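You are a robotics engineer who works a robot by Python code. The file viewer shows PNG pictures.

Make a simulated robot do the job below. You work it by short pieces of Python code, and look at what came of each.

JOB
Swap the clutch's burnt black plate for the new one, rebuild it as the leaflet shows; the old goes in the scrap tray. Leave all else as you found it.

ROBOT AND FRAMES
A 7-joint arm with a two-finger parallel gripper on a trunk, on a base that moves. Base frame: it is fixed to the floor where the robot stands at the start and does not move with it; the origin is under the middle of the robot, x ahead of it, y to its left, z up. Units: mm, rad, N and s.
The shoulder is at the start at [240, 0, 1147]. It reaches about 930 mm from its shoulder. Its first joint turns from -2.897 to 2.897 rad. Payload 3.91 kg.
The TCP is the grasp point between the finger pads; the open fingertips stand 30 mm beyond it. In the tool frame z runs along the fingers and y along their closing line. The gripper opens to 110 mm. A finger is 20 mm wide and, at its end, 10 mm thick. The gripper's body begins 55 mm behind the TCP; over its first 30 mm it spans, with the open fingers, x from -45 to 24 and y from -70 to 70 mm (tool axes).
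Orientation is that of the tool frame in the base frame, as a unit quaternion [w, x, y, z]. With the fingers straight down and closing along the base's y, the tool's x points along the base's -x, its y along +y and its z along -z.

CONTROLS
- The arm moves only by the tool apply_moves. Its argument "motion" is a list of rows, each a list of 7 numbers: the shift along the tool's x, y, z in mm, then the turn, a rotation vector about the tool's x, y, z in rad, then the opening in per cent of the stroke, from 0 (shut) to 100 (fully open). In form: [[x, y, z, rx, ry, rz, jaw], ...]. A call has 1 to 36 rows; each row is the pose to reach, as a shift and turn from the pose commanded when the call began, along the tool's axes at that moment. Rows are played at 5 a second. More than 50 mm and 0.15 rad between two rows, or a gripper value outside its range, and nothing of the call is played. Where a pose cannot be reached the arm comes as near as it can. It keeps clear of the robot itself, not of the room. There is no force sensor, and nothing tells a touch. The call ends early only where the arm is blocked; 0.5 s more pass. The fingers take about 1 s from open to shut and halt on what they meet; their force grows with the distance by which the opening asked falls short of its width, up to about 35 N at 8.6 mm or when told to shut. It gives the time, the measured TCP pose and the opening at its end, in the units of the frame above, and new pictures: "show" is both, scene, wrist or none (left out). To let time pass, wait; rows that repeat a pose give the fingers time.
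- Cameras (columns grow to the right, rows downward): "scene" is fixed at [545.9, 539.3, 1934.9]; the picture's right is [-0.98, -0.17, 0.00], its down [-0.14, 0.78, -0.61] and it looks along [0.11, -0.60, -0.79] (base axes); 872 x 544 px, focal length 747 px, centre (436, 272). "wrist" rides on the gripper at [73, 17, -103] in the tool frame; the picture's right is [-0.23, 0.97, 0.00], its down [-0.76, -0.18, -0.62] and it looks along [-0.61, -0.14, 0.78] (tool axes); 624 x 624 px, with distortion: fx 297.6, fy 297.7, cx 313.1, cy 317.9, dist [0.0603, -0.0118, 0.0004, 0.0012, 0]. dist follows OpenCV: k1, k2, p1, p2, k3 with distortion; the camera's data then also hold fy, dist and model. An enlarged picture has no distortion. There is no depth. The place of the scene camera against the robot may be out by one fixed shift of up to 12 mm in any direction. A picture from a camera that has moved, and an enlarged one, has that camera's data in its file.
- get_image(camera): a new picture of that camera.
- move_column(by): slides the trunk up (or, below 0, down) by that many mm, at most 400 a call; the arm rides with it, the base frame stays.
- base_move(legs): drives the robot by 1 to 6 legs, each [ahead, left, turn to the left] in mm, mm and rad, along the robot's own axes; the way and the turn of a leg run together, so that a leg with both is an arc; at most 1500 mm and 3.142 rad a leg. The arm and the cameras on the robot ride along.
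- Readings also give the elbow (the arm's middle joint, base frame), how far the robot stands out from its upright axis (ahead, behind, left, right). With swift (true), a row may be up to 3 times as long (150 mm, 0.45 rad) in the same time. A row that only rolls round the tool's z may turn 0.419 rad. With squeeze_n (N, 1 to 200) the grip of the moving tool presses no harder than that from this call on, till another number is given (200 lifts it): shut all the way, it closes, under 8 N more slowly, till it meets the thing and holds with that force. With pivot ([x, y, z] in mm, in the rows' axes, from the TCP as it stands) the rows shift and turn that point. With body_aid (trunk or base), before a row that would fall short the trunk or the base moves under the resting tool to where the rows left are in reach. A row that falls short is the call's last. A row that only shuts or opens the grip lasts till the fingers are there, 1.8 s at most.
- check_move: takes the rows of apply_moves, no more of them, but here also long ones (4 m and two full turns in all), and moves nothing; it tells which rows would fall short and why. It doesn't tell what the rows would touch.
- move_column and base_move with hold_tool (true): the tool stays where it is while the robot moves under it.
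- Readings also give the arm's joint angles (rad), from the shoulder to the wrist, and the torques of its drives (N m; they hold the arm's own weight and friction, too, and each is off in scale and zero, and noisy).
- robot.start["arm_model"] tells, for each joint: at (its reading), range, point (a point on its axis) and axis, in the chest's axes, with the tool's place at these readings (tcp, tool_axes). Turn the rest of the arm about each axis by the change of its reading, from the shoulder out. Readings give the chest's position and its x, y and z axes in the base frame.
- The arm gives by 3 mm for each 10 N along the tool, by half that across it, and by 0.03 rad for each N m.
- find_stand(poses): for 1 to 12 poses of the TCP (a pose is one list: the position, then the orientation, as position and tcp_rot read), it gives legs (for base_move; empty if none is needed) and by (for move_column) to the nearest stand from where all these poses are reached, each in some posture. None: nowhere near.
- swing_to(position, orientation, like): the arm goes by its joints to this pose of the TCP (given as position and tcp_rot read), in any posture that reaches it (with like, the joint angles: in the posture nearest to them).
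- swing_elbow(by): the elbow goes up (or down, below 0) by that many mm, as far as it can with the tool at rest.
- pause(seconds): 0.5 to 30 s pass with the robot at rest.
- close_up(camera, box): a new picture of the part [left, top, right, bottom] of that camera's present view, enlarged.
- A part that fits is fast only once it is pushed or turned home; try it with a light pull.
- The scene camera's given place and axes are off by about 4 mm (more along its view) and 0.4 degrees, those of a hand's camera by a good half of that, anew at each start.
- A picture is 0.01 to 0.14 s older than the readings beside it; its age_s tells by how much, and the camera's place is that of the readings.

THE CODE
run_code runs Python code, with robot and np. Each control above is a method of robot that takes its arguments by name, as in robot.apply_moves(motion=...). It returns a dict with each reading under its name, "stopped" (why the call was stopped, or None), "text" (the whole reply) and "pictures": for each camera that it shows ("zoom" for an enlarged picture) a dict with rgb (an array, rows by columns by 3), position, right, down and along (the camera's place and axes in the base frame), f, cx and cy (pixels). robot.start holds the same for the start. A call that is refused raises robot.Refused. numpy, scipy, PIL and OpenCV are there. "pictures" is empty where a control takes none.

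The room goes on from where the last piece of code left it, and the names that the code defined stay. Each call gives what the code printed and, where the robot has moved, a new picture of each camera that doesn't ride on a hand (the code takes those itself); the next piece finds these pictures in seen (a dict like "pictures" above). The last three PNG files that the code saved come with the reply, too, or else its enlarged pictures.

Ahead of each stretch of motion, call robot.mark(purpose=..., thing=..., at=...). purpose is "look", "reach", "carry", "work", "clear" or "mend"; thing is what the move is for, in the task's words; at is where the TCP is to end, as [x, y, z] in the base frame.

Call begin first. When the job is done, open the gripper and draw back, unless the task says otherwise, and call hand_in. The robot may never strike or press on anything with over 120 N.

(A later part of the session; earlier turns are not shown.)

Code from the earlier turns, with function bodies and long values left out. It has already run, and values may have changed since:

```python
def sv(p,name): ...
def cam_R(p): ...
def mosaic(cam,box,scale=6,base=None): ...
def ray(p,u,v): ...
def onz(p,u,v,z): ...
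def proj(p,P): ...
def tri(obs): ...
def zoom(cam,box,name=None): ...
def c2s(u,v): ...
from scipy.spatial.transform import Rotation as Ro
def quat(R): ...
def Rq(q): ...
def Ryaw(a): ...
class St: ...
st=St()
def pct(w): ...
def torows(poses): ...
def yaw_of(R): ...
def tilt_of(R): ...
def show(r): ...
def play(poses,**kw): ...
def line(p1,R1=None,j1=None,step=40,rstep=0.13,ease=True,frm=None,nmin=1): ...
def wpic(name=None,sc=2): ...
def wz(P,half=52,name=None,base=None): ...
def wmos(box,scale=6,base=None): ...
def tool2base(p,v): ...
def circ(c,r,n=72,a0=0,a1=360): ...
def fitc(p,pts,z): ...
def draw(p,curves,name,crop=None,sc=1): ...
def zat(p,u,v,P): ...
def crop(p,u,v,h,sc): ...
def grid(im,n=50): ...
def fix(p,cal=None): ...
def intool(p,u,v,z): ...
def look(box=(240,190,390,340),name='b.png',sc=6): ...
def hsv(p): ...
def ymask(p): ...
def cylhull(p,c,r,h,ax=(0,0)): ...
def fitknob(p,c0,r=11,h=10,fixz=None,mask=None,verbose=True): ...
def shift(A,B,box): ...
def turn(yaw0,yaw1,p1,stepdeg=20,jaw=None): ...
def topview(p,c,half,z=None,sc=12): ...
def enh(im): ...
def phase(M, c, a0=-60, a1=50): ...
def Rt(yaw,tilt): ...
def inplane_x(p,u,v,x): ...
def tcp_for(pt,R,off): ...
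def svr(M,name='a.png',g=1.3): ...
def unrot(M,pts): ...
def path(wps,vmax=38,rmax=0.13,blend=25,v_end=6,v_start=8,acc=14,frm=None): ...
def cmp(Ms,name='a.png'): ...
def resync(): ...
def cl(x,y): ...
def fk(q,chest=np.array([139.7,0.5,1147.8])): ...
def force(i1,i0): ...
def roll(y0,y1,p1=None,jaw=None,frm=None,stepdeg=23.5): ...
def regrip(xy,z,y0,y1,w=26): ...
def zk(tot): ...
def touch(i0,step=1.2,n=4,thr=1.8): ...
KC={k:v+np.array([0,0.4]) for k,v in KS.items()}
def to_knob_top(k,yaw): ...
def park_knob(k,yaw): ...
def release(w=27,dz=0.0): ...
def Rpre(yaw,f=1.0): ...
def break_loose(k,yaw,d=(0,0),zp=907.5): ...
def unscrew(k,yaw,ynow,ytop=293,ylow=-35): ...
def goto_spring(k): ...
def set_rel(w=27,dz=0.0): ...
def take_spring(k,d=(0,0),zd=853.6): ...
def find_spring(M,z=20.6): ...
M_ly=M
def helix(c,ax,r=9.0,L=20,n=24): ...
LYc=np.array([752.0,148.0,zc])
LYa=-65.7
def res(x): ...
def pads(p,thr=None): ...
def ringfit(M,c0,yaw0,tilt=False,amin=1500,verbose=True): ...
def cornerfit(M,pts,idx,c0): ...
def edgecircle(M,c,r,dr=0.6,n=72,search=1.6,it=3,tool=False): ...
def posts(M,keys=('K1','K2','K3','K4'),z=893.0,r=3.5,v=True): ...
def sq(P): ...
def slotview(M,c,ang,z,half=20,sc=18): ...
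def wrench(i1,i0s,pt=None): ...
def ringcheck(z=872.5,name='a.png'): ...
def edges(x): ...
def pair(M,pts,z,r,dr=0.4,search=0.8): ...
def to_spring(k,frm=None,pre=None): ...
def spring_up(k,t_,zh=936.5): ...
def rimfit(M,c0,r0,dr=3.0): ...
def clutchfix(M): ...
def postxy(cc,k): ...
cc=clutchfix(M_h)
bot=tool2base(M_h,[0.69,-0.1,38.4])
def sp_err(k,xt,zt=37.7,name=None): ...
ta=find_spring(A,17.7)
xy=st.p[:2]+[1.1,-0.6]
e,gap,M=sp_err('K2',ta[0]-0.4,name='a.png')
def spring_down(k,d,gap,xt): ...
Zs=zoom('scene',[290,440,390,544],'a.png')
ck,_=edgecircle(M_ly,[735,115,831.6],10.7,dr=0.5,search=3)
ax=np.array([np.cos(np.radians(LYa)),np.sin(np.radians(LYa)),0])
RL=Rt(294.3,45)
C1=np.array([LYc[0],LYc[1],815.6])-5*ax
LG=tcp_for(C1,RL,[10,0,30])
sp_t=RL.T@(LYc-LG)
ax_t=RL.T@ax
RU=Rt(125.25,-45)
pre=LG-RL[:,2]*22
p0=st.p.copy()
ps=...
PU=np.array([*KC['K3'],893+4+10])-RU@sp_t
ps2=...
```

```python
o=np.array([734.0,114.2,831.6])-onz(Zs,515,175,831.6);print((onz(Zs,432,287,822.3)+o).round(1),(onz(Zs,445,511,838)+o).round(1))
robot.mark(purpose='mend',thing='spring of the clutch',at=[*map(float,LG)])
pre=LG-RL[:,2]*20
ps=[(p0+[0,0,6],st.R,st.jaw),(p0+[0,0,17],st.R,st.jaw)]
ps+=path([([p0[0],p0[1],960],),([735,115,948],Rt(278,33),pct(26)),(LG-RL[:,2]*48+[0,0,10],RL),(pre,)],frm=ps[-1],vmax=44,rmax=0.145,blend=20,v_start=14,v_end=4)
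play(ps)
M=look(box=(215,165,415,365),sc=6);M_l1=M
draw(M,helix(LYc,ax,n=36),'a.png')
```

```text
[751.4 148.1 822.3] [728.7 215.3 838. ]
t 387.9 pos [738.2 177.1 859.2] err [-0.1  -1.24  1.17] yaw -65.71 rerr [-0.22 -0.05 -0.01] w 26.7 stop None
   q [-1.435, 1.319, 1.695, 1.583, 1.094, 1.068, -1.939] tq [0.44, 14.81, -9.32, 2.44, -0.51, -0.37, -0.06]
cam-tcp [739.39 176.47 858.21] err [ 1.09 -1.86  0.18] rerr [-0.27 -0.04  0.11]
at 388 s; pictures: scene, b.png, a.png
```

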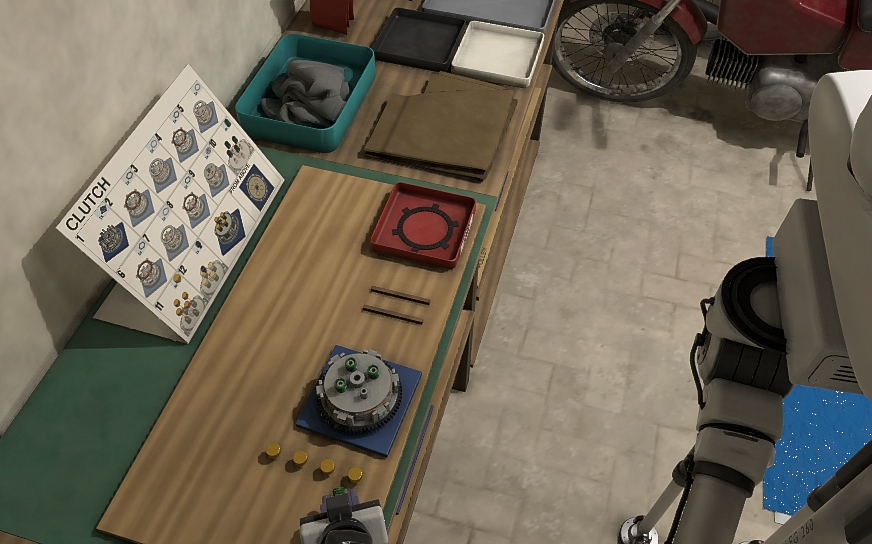

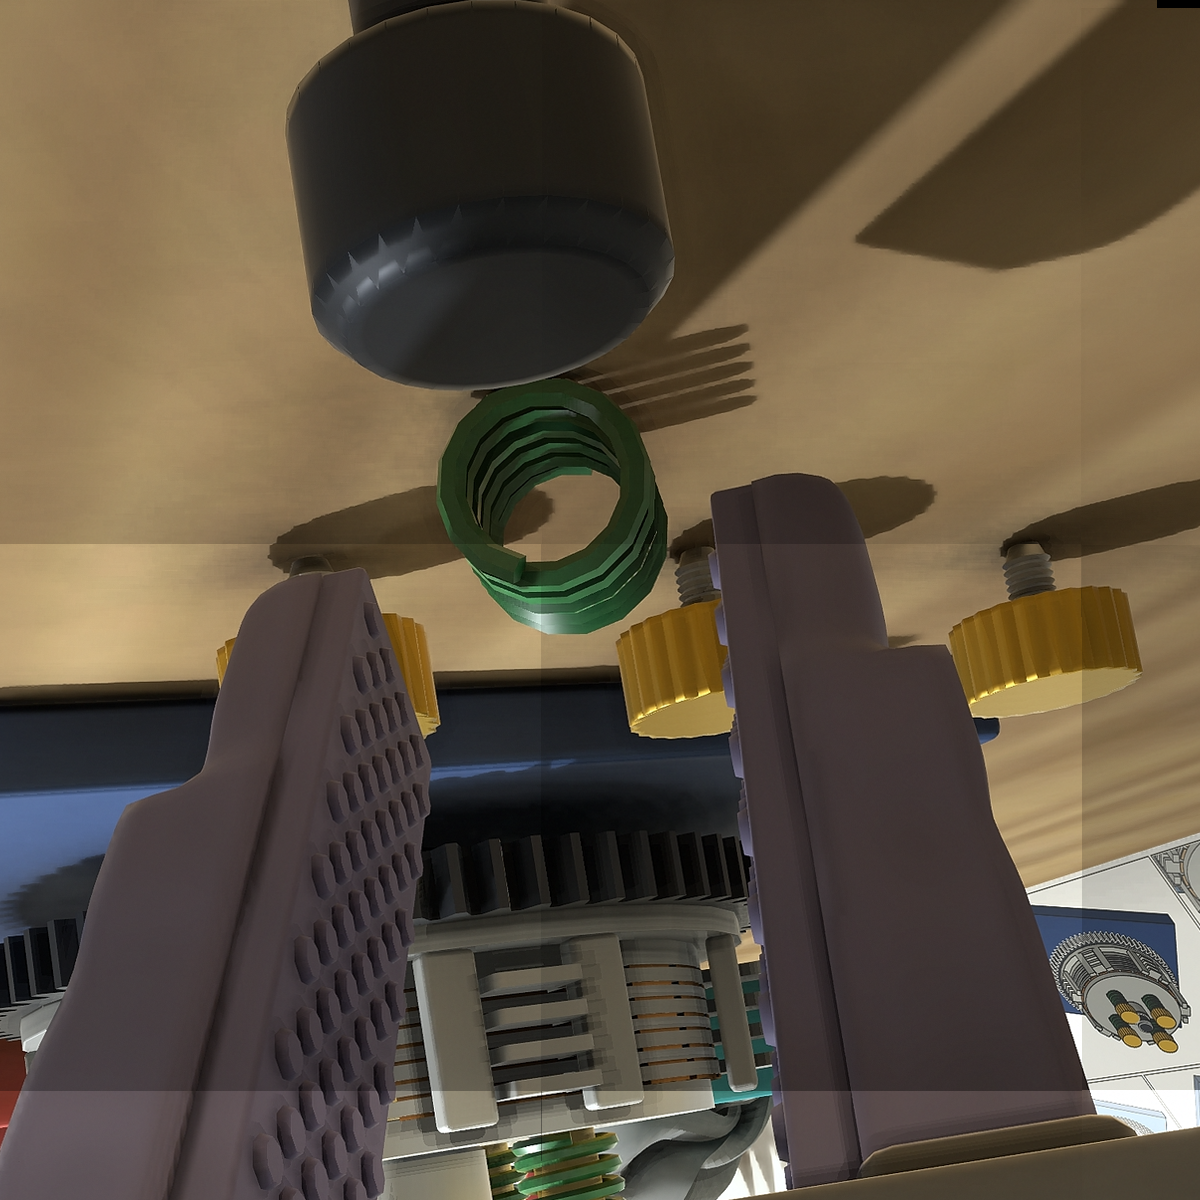

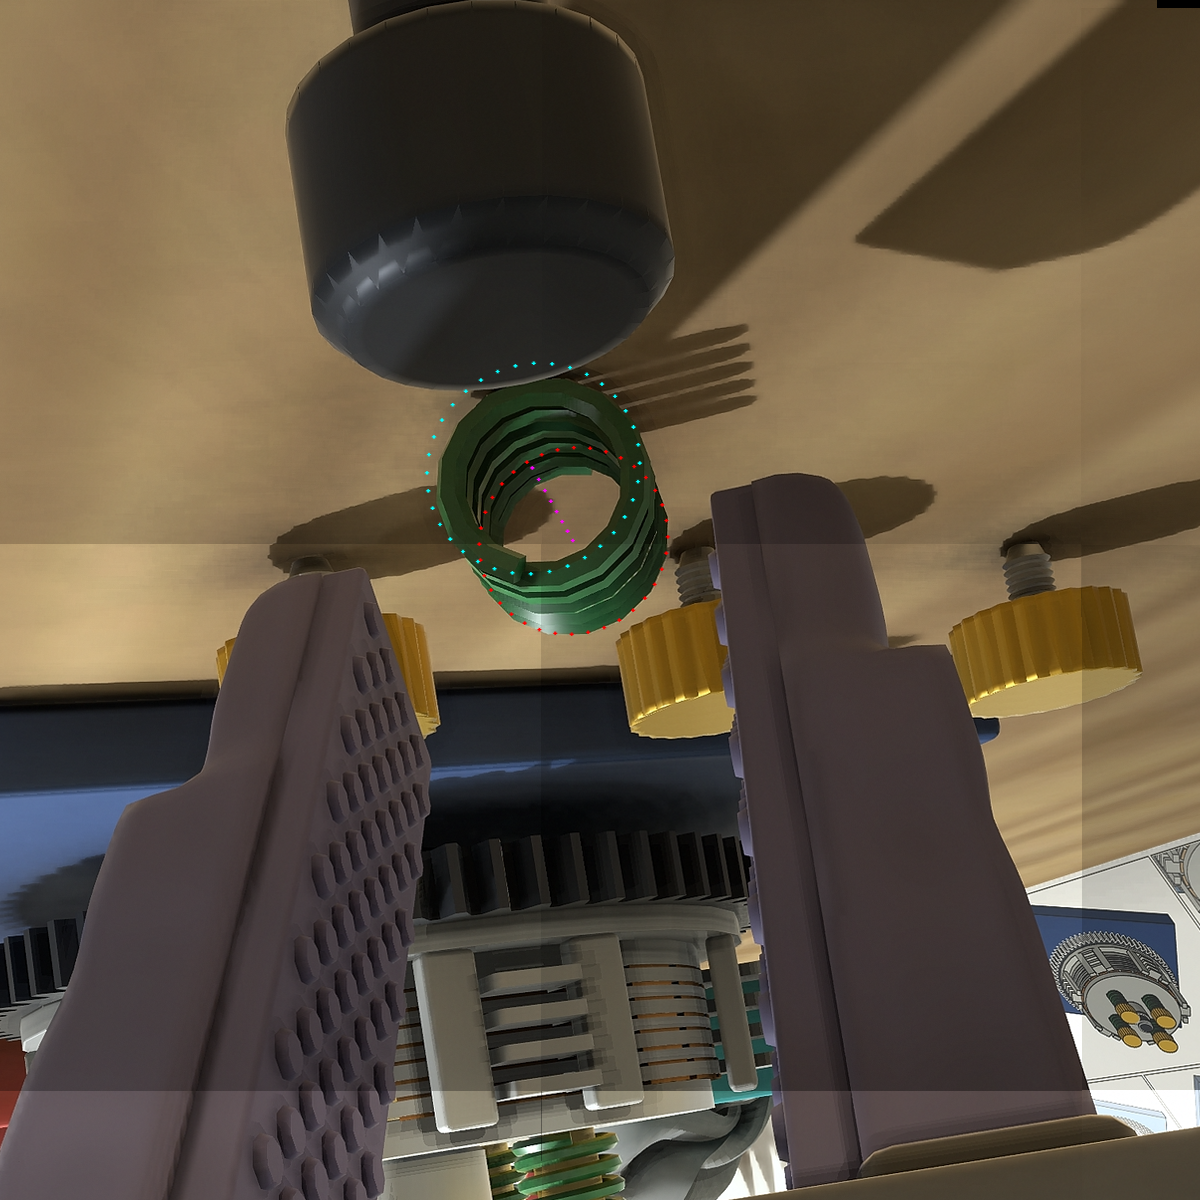

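```python
LG2=LG-1.3*ax+0.3*RL[:,1]+[0,0,0.2]
i0=len(st.log)-1
play(line(LG2,step=7))
print(force(-1,i0))
M=look(box=(215,165,415,365),sc=6);M_l2=M
draw(M,helix(LYc,ax,n=36),'a.png');print('corner z',tool2base(M,[10,0,30]))
Z=zoom('scene',[290,440,390,544],'c.png')
```

```text
t 389.1 pos [744.4 166.4 844.2] err [ 0.54 -0.35  0.12] yaw -65.70 rerr [-0.08 -0.02  0.  ] w 26.7 stop None
   q [-1.41, 1.302, 1.712, 1.574, 1.112, 1.038, -1.941] tq [0.14, 14.74, -9.73, 2.4, -0.56, -0.36, -0.06]
(array([-0.3,  0.3,  0.7]), array([-0.1 , -0.31, -0.13, -0.03,  0.  ,  0.01, -0.  ]))
cam-tcp [744.55 163.93 842.61] err [ 0.69 -2.83 -1.48] rerr [-0.19  0.01  0.15]
corner z [750.40256607 150.95983745 814.36428667]
at 389 s; pictures: scene, b.png, a.png, c.png
```

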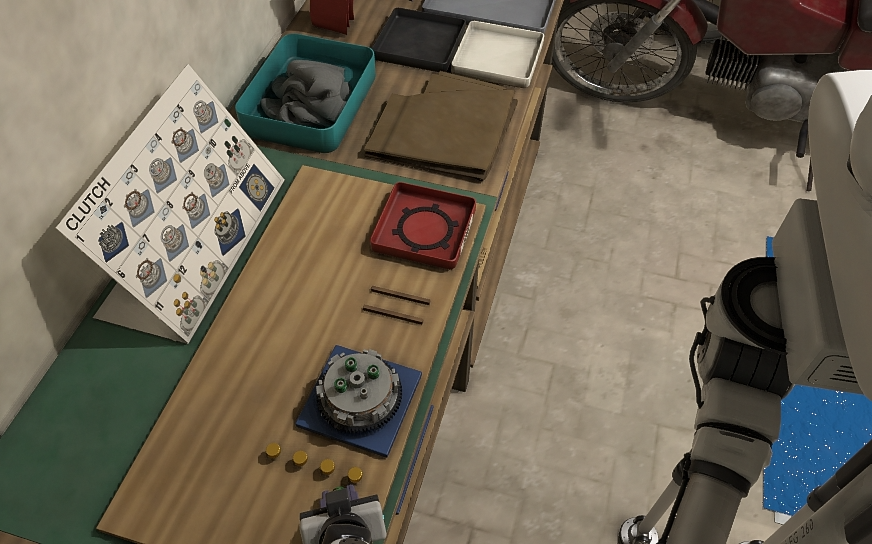

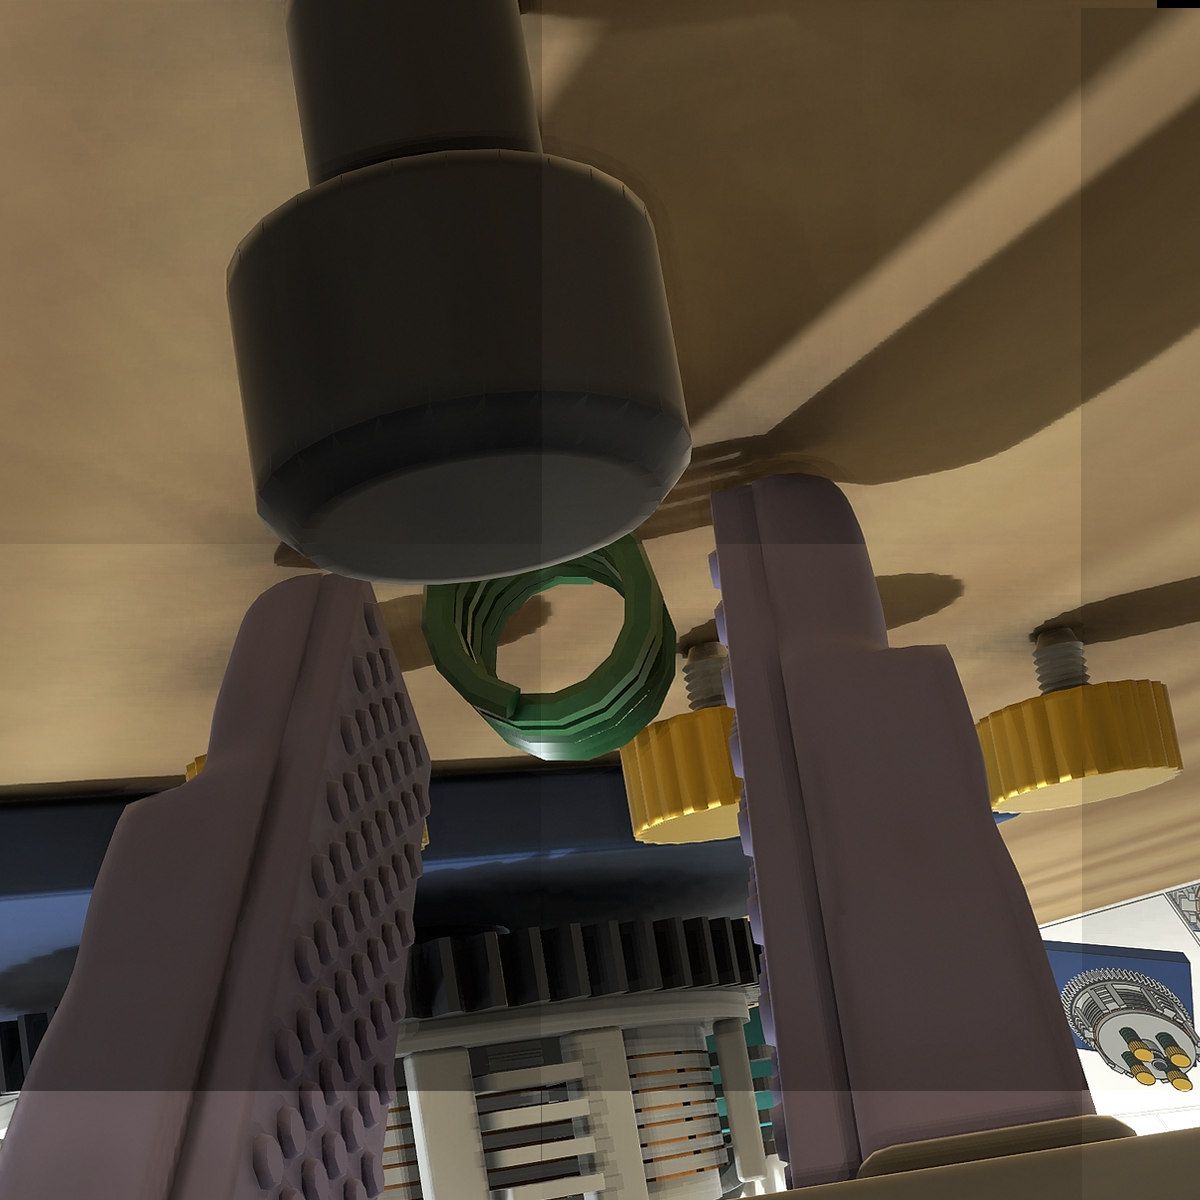

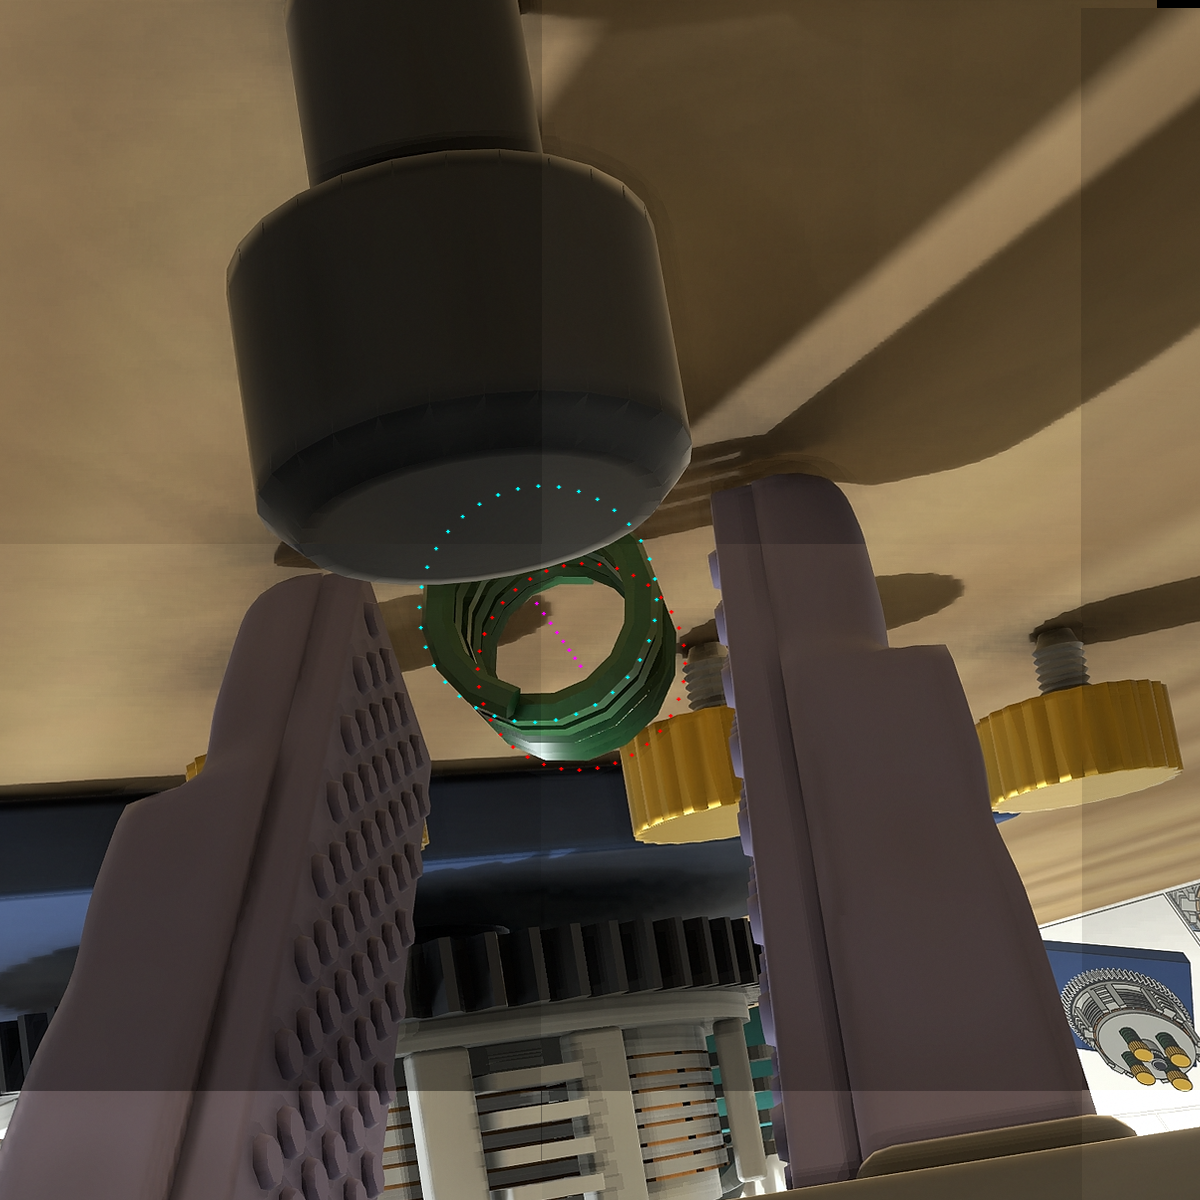

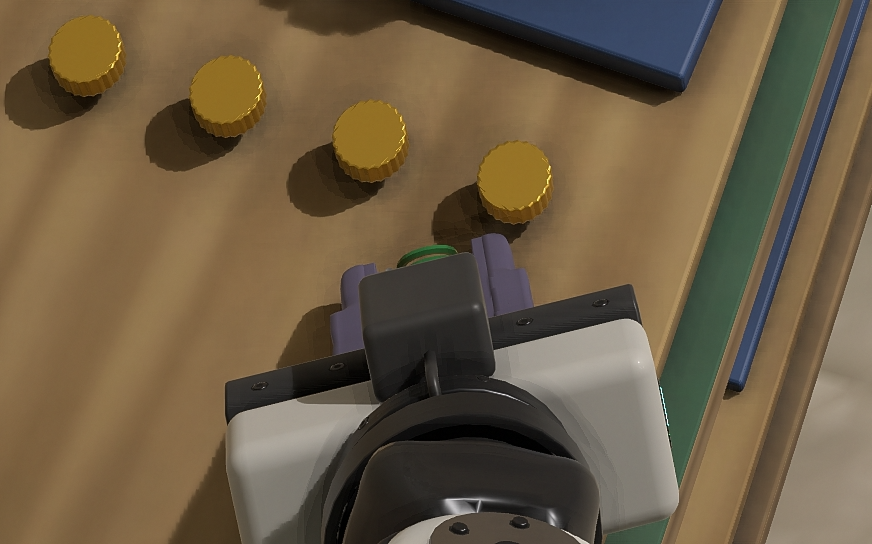

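```python
p=st.p.copy()
r=play([(p,st.R,0)],squeeze_n=25)
assert 15<r['gripper_width']<19.5
play([(p+np.array([0,0,z])-ax*d,st.R,0) for z,d in ((5,0.5),(14,1.5),(27,2))])
M=look(box=(215,165,415,365),sc=6);M_l3=M
def spr_tool(M,c,a,n=36): 
    return helix(tool2base(M,c),M['R']@np.array(a),n=n)
sp_t=M_l2['R'].T@(LYc-M_l2['tcp']);print(sp_t)
sp_t[1]=0
draw(M,spr_tool(M,sp_t,ax_t),'a.png')
```

```text
t 390.6 pos [744.5 166.4 844.2] err [ 0.64 -0.35  0.12] yaw -65.70 rerr [-0.08 -0.02  0.  ] w 16.7 stop None
   q [-1.41, 1.302, 1.714, 1.573, 1.112, 1.038, -1.941] tq [0.68, 14.37, -9.33, 2.41, -0.6, -0.26, -0.04]
t 391.7 pos [741.2 167.4 870.1] err [-1.84 -1.18 -0.98] yaw -65.70 rerr [-0.08 -0.02  0.  ] w 16.7 stop None
   q [-1.424, 1.332, 1.679, 1.606, 1.1, 1.065, -1.977] tq [0.0, 14.93, -9.98, 2.43, -0.68, -0.22, 0.0]
cam-tcp [742.22 166.94 870.64] err [-0.82 -1.64 -0.44] rerr [-0.19 -0.05  0.17]
[ 2.00618792  0.21782348 26.78449065]
at 392 s; pictures: scene, b.png, a.png
```

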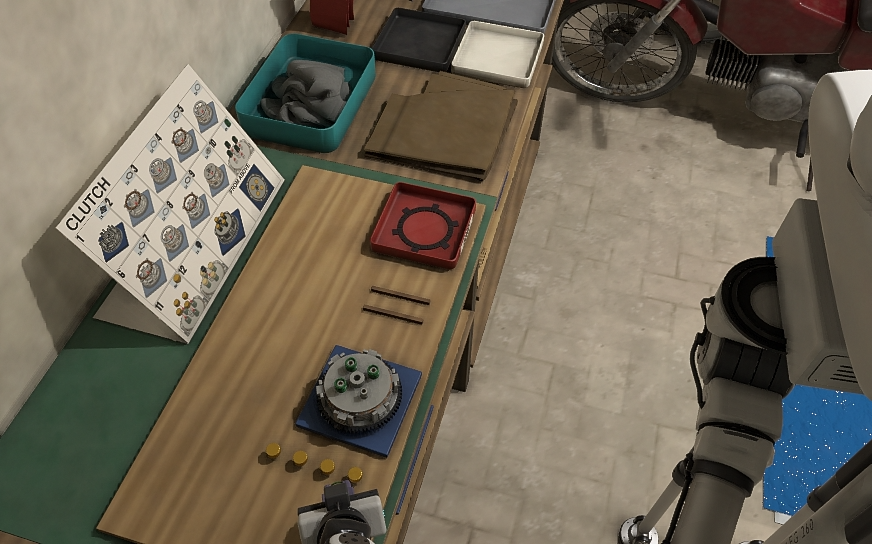

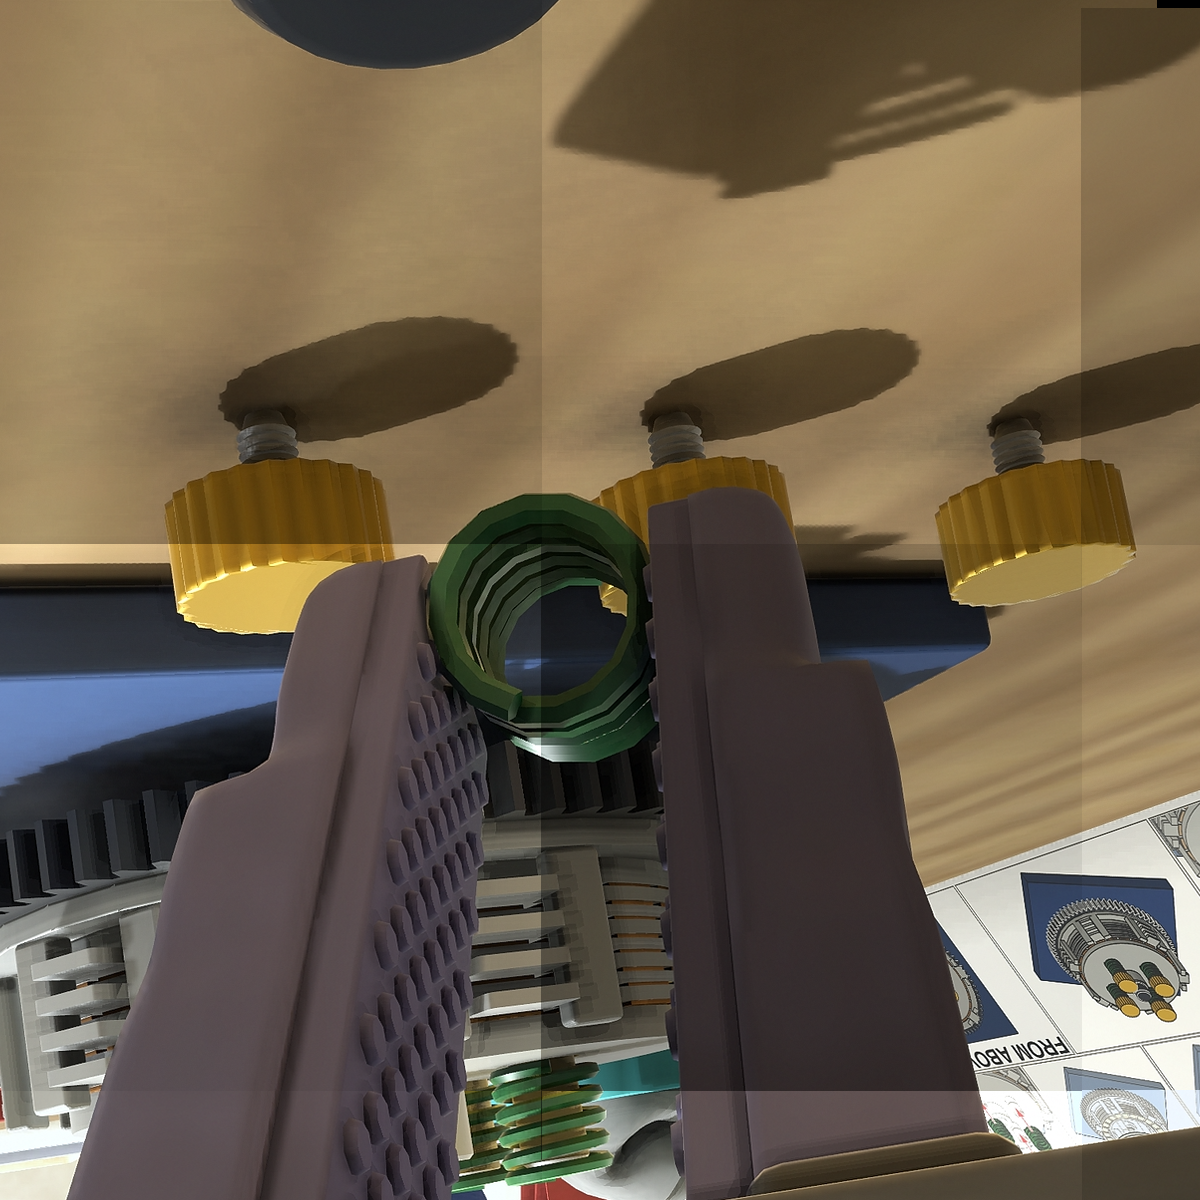

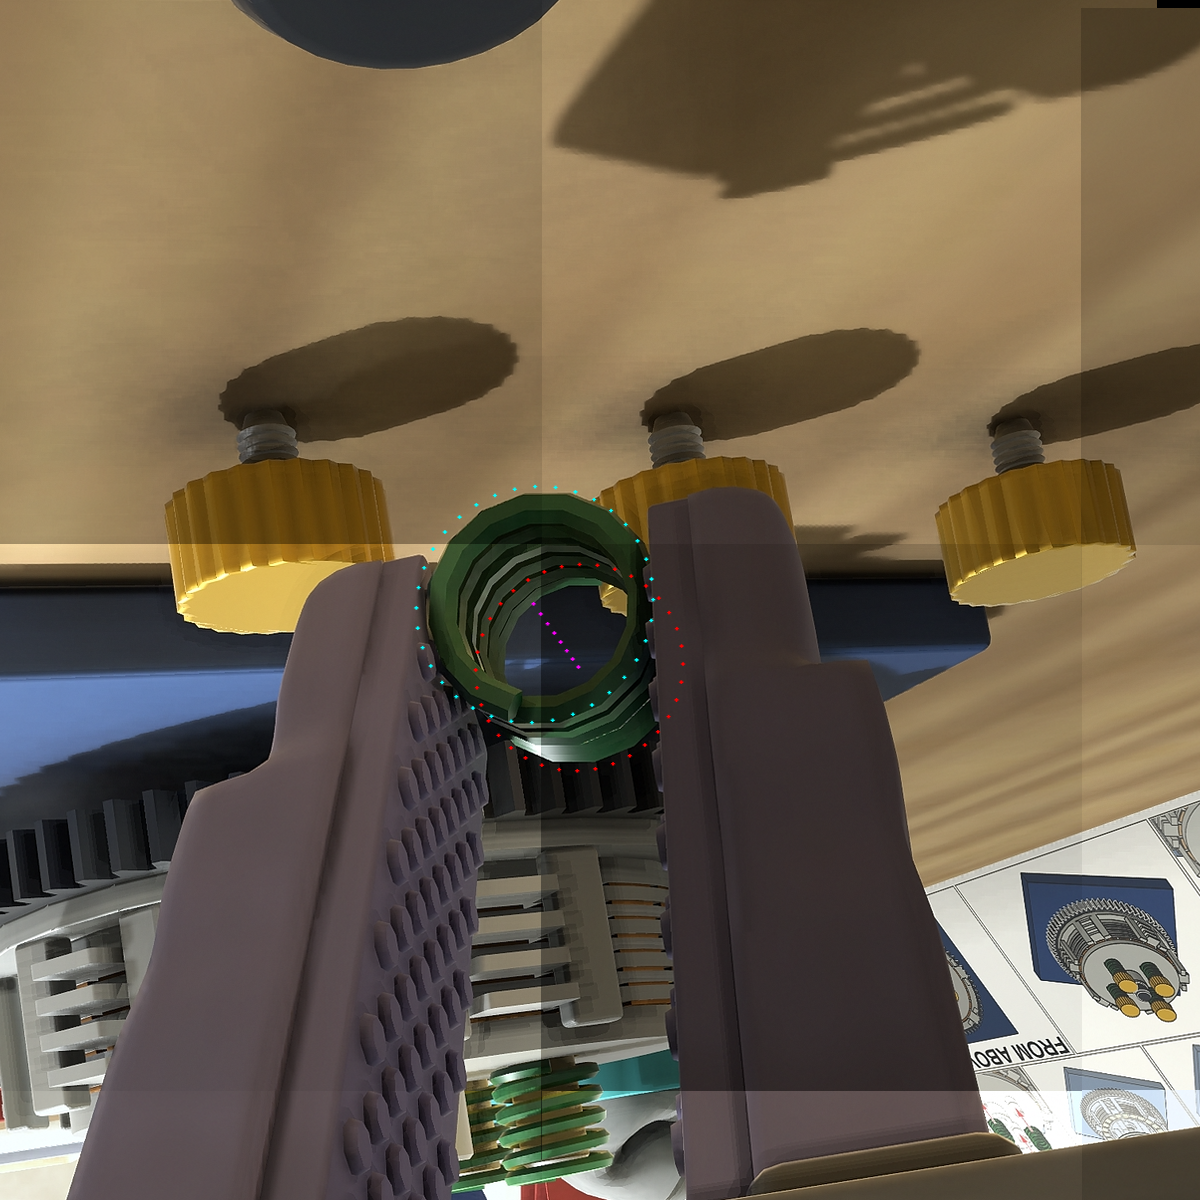

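```python
RU=RL@Ro.from_euler('z',180,degrees=True).as_matrix();print((RU@ax_t).round(3))
PU=np.array([*KC['K3'],893+4+10])-RU@sp_t;print(PU)
p0=st.p.copy()
pp=path([([p0[0]-2,p0[1]-5,935],),([PU[0],PU[1]+6,952],),(PU,)],vmax=30,blend=25,acc=9,v_start=8,v_end=4)
n=len(pp);print(n)
s=np.clip((np.arange(1,n+1))/(n-2.0),0,1);s=0.75*s+0.25*(3*s*s-2*s**3)
print(np.diff(np.r_[0,s]).max()*np.pi)
ps=[(q_[0],RL@Ro.from_euler('z',180*si,degrees=True).as_matrix(),0) for q_,si in zip(pp,s)]
print([(q_[0].round().tolist(),round(si*180)) for q_,si in zip(pp,s)])
assert np.diff(np.r_[0,s]).max()*np.pi<0.415
print(robot.check_move(motion=torows(ps))['text'])
```

```text
[ 0. -0. -1.]
[734.66146631  23.62155466 924.52090588]
10
0.4387185053352934
[([743.0, 168.0, 882.0], 19), ([742.0, 166.0, 902.0], 41), ([741.0, 160.0, 927.0], 65), ([740.0, 135.0, 939.0], 90), ([738.0, 108.0, 942.0], 115), ([737.0, 80.0, 946.0], 139), ([736.0, 52.0, 949.0], 161), ([735.0, 30.0, 947.0], 180), ([735.0, 25.0, 932.0], 180), ([735.0, 24.0, 925.0], 180)]
Traceback (most recent call last):
  File "code160", line 10, in <module>
    assert np.diff(np.r_[0,s]).max()*np.pi<0.415
           ^^^^^^^^^^^^^^^^^^^^^^^^^^^^^^^^^^^^^
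AssertionError
at 392 s; pictures: none, as the robot has not moved
```

```python
pp=path([([p0[0]-2,p0[1]-5,935],),([PU[0],PU[1]+6,952],),(PU,)],vmax=24,blend=25,acc=9,v_start=8,v_end=4)
n=len(pp)
s=np.clip((np.arange(1,n+1))/(n-2.0),0,1);s=0.75*s+0.25*(3*s*s-2*s**3)
ps=[(q_[0],RL@Ro.from_euler('z',179.9*si,degrees=True).as_matrix(),0) for q_,si in zip(pp,s)]
assert np.diff(np.r_[0,s]).max()*np.pi<0.415
print(robot.check_move(motion=torows(ps))['text'])
robot.mark(purpose='carry',thing='spring of the clutch',at=[float(PU[0]),float(PU[1]),904])
play(ps)
M=look(box=(200,150,430,370),sc=6);M_u=M
cc=clutchfix(M)
draw(M,spr_tool(M,sp_t,ax_t,n=24)+[circ([*postxy(cc,'K3'),cc[2]+18],5.5,24)],'a.png')
bot=tool2base(M,sp_t+10*ax_t);print(bot.round(2),postxy(cc,'K3').round(2),cc[2]+18)
```

```text
every row is in reach
Traceback (most recent call last):
  File "code161", line 8, in <module>
    play(ps)
    ~~~~^^^^
  File "code8", line 21, in play
    r=robot.apply_moves(motion=torows(ch),**kw)
Refused: row 1 steps farther than a row can; nothing moved
at 392 s; pictures: scene
```

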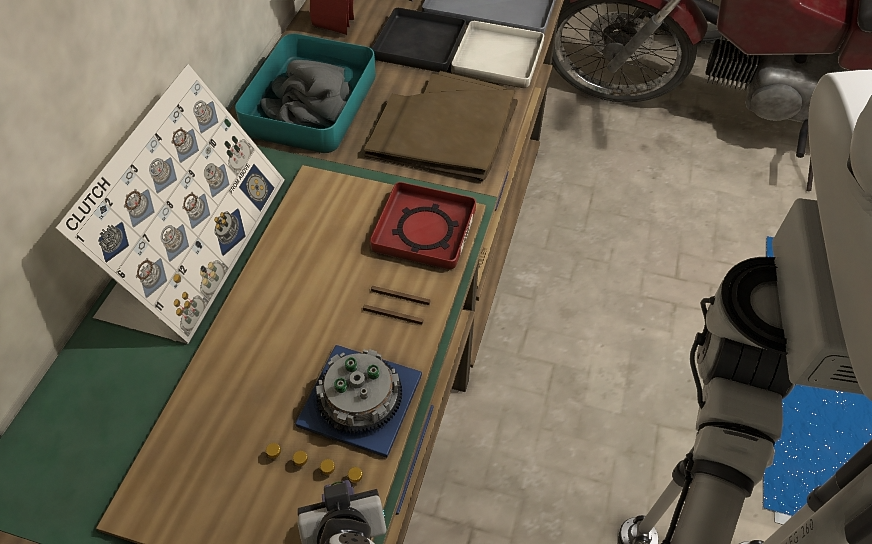

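```python
pp=path([([p0[0]-2,p0[1]-5,935],),([PU[0],PU[1]+6,950],),(PU,)],vmax=9.3,blend=25,acc=4,v_start=7,v_end=4)
n=len(pp);print(n)
s=np.clip((np.arange(1,n+1))/(n-2.0),0,1)
ps=[(q_[0],RL@Ro.from_euler('z',179.9*si,degrees=True).as_matrix(),0) for q_,si in zip(pp,s)]
assert np.diff(np.r_[0,s]).max()*np.pi<0.149
print(robot.check_move(motion=torows(ps))['text'])
play(ps)
M=look(box=(200,150,430,370),sc=6);M_u=M
cc=clutchfix(M)
draw(M,spr_tool(M,sp_t,ax_t,n=24)+[circ([*postxy(cc,'K3'),cc[2]+18],5.5,24)],'a.png')
bot=tool2base(M,sp_t+10*ax_t);print(bot.round(2),postxy(cc,'K3').round(2),cc[2]+18)
```

```text
24
every row is in reach
t 396.9 pos [733.4  23.  923.5] err [-1.26 -0.62 -1.02] yaw 114.33 rerr [-0.1  -0.18 -0.04] w 16.7 stop None
   q [-1.325, 1.136, 1.478, 1.93, 1.497, 1.15, 0.651] tq [0.71, 12.01, -9.01, 3.18, -0.45, -0.64, -0.08]
cam-tcp [735.48  22.72 923.29] err [ 0.82 -0.9  -1.23] rerr [-0.16 -0.06  0.2 ]
plate centre [760.79 -19.47 875.  ] n 270
[743.94   4.11 895.84] [744.63   3.39] 893.0027554009592
at 397 s; pictures: scene, b.png, a.png
```

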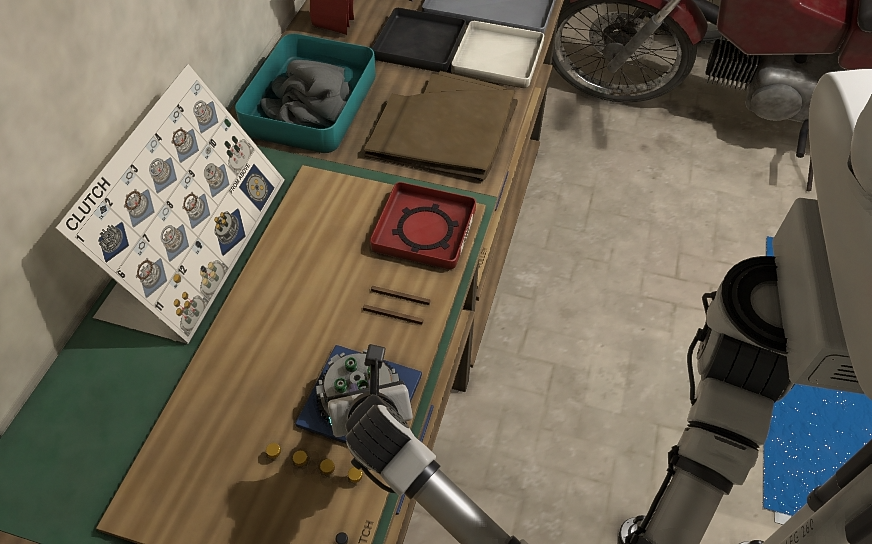

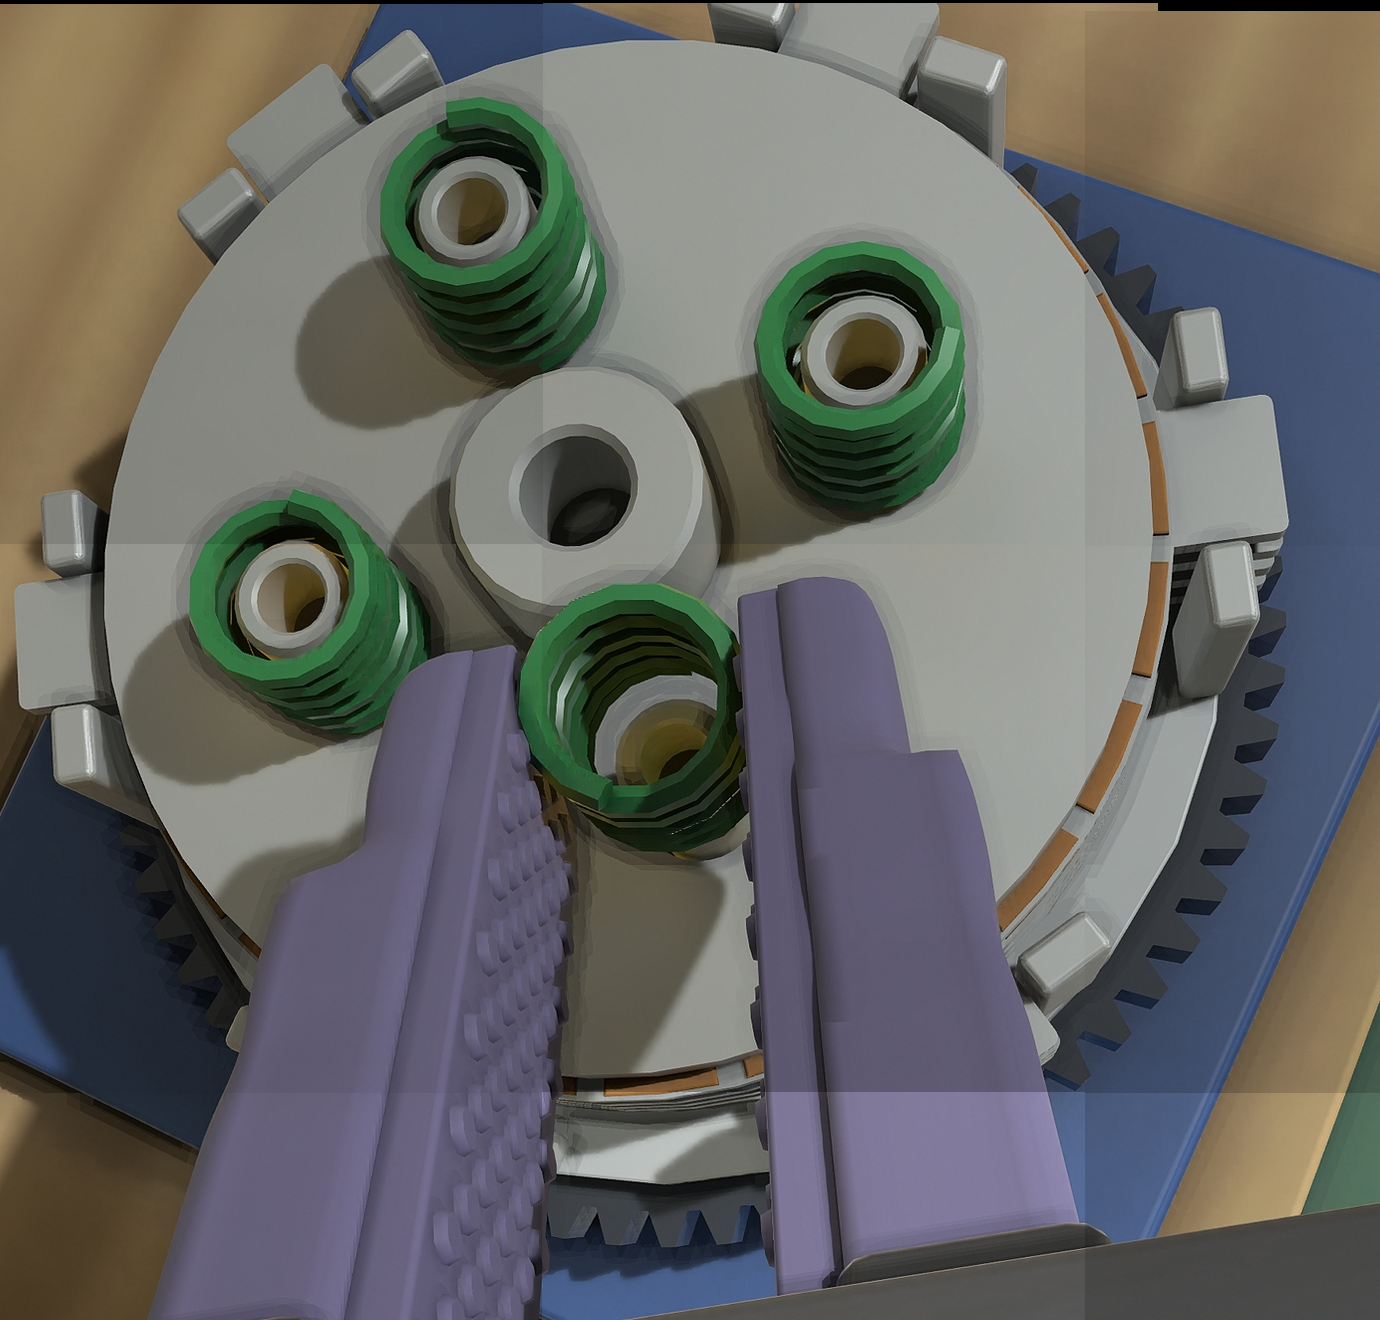

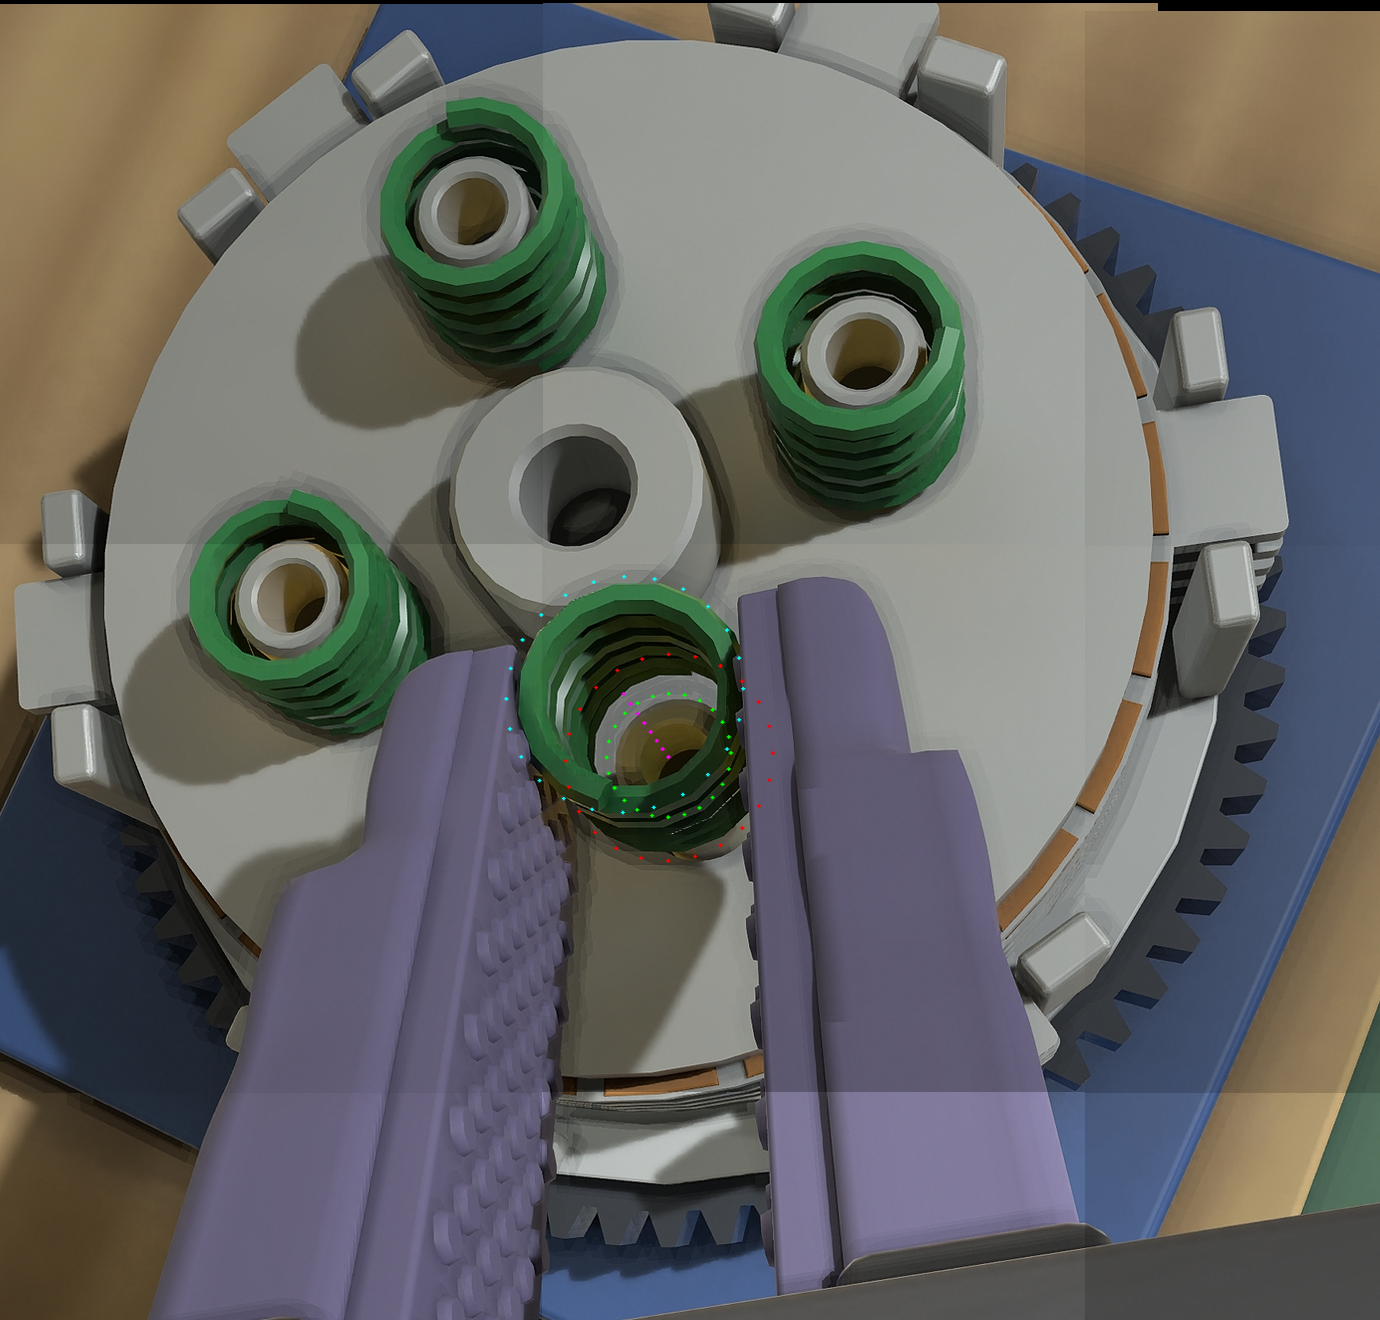

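```python
xy=st.p[:2]+[0.5,-0.5]
i0=len(st.log)-1
play([(np.array([*xy,z]),st.R,0) for z in (922.6,920.4,918,915,912)])
F=force(-1,i0)[0];print(F)
M=look(box=(200,150,430,370),sc=6,name=None);cc=clutchfix(M)
bot=tool2base(M,sp_t+10*ax_t);print((bot[:2]-postxy(cc,'K3')).round(2),bot[2]-cc[2],'corner',tool2base(M,[-10,0,30])[2]-cc[2])
draw(M,spr_tool(M,sp_t,ax_t,n=24),'a.png',crop=(350,400,950,1000))
```

```text
t 398.1 pos [734.4  23.6 912. ] err [-0.76  0.48  0.  ] yaw 114.33 rerr [-0.1  -0.18 -0.04] w 16.7 stop None
   q [-1.328, 1.122, 1.496, 1.92, 1.508, 1.14, 0.667] tq [-0.18, 11.25, -8.67, 2.92, -0.36, -0.49, -0.03]
[-0.3  0.5 -0.7]
cam-tcp [734.61  22.14 912.02] err [-0.55 -0.98  0.02] rerr [-0.24 -0.08  0.16]
plate centre [759.35 -19.8  874.54] n 217
[-0.12  0.43] 10.041970990601271 corner 9.251689678726734
at 398 s; pictures: scene, a.png
```

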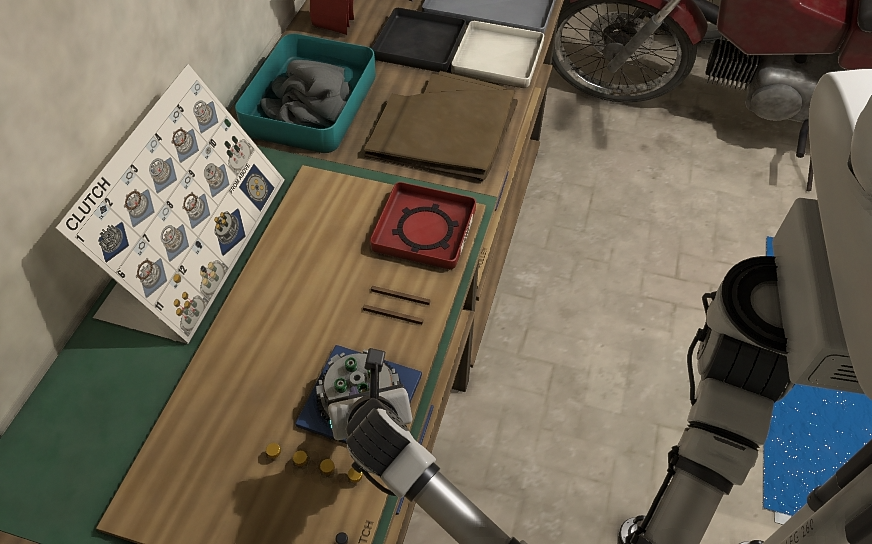

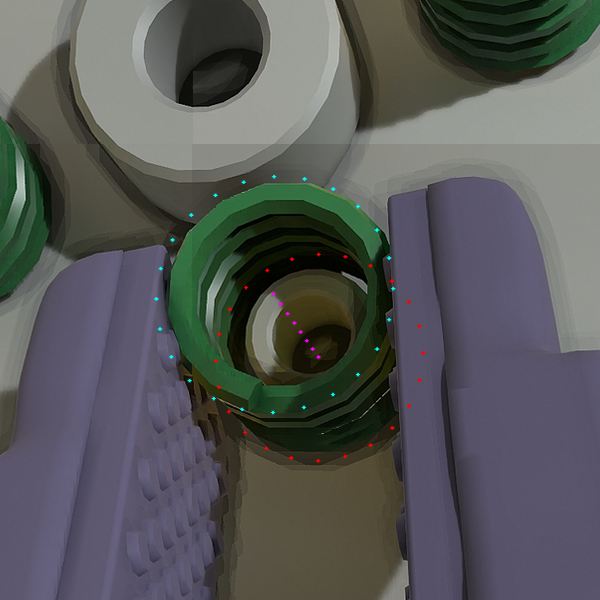

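```python
play([(np.array([*xy,z]),st.R,0) for z in (909,906.3,904.4)])
F=force(-1,i0)[0];print(F)
robot.mark(purpose='clear',thing='spring of the clutch',at=[*map(float,xy),945])
play([(st.p.copy(),st.R,pct(25))])
M=look(box=(200,150,430,370),sc=6,name='a.png');M_u2=M;cc=clutchfix(M)
```

```text
t 399.0 pos [734.5  23.9 905.4] err [-0.66  0.78  1.  ] yaw 114.44 rerr [-0.2  -0.24  0.07] w 16.7 stop None
   q [-1.333, 1.112, 1.508, 1.915, 1.517, 1.131, 0.679] tq [0.2, 10.53, -6.75, 2.71, -0.02, -0.21, -0.01]
[ 0.6 -0.7 -4.8]
t 399.8 pos [735.4  22.7 903.7] err [ 0.24 -0.42 -0.7 ] yaw 114.35 rerr [-0.17 -0.01 -0.02] w 24.7 stop None
   q [-1.332, 1.112, 1.51, 1.913, 1.518, 1.133, 0.677] tq [0.58, 11.3, -7.61, 3.56, -0.24, -0.28, -0.1]
cam-tcp [735.15  23.83 903.38] err [-0.01  0.71 -1.02] rerr [-0.12 -0.04  0.25]
plate centre [759.58 -18.8  874.42] n 180
at 400 s; pictures: scene, a.png
```

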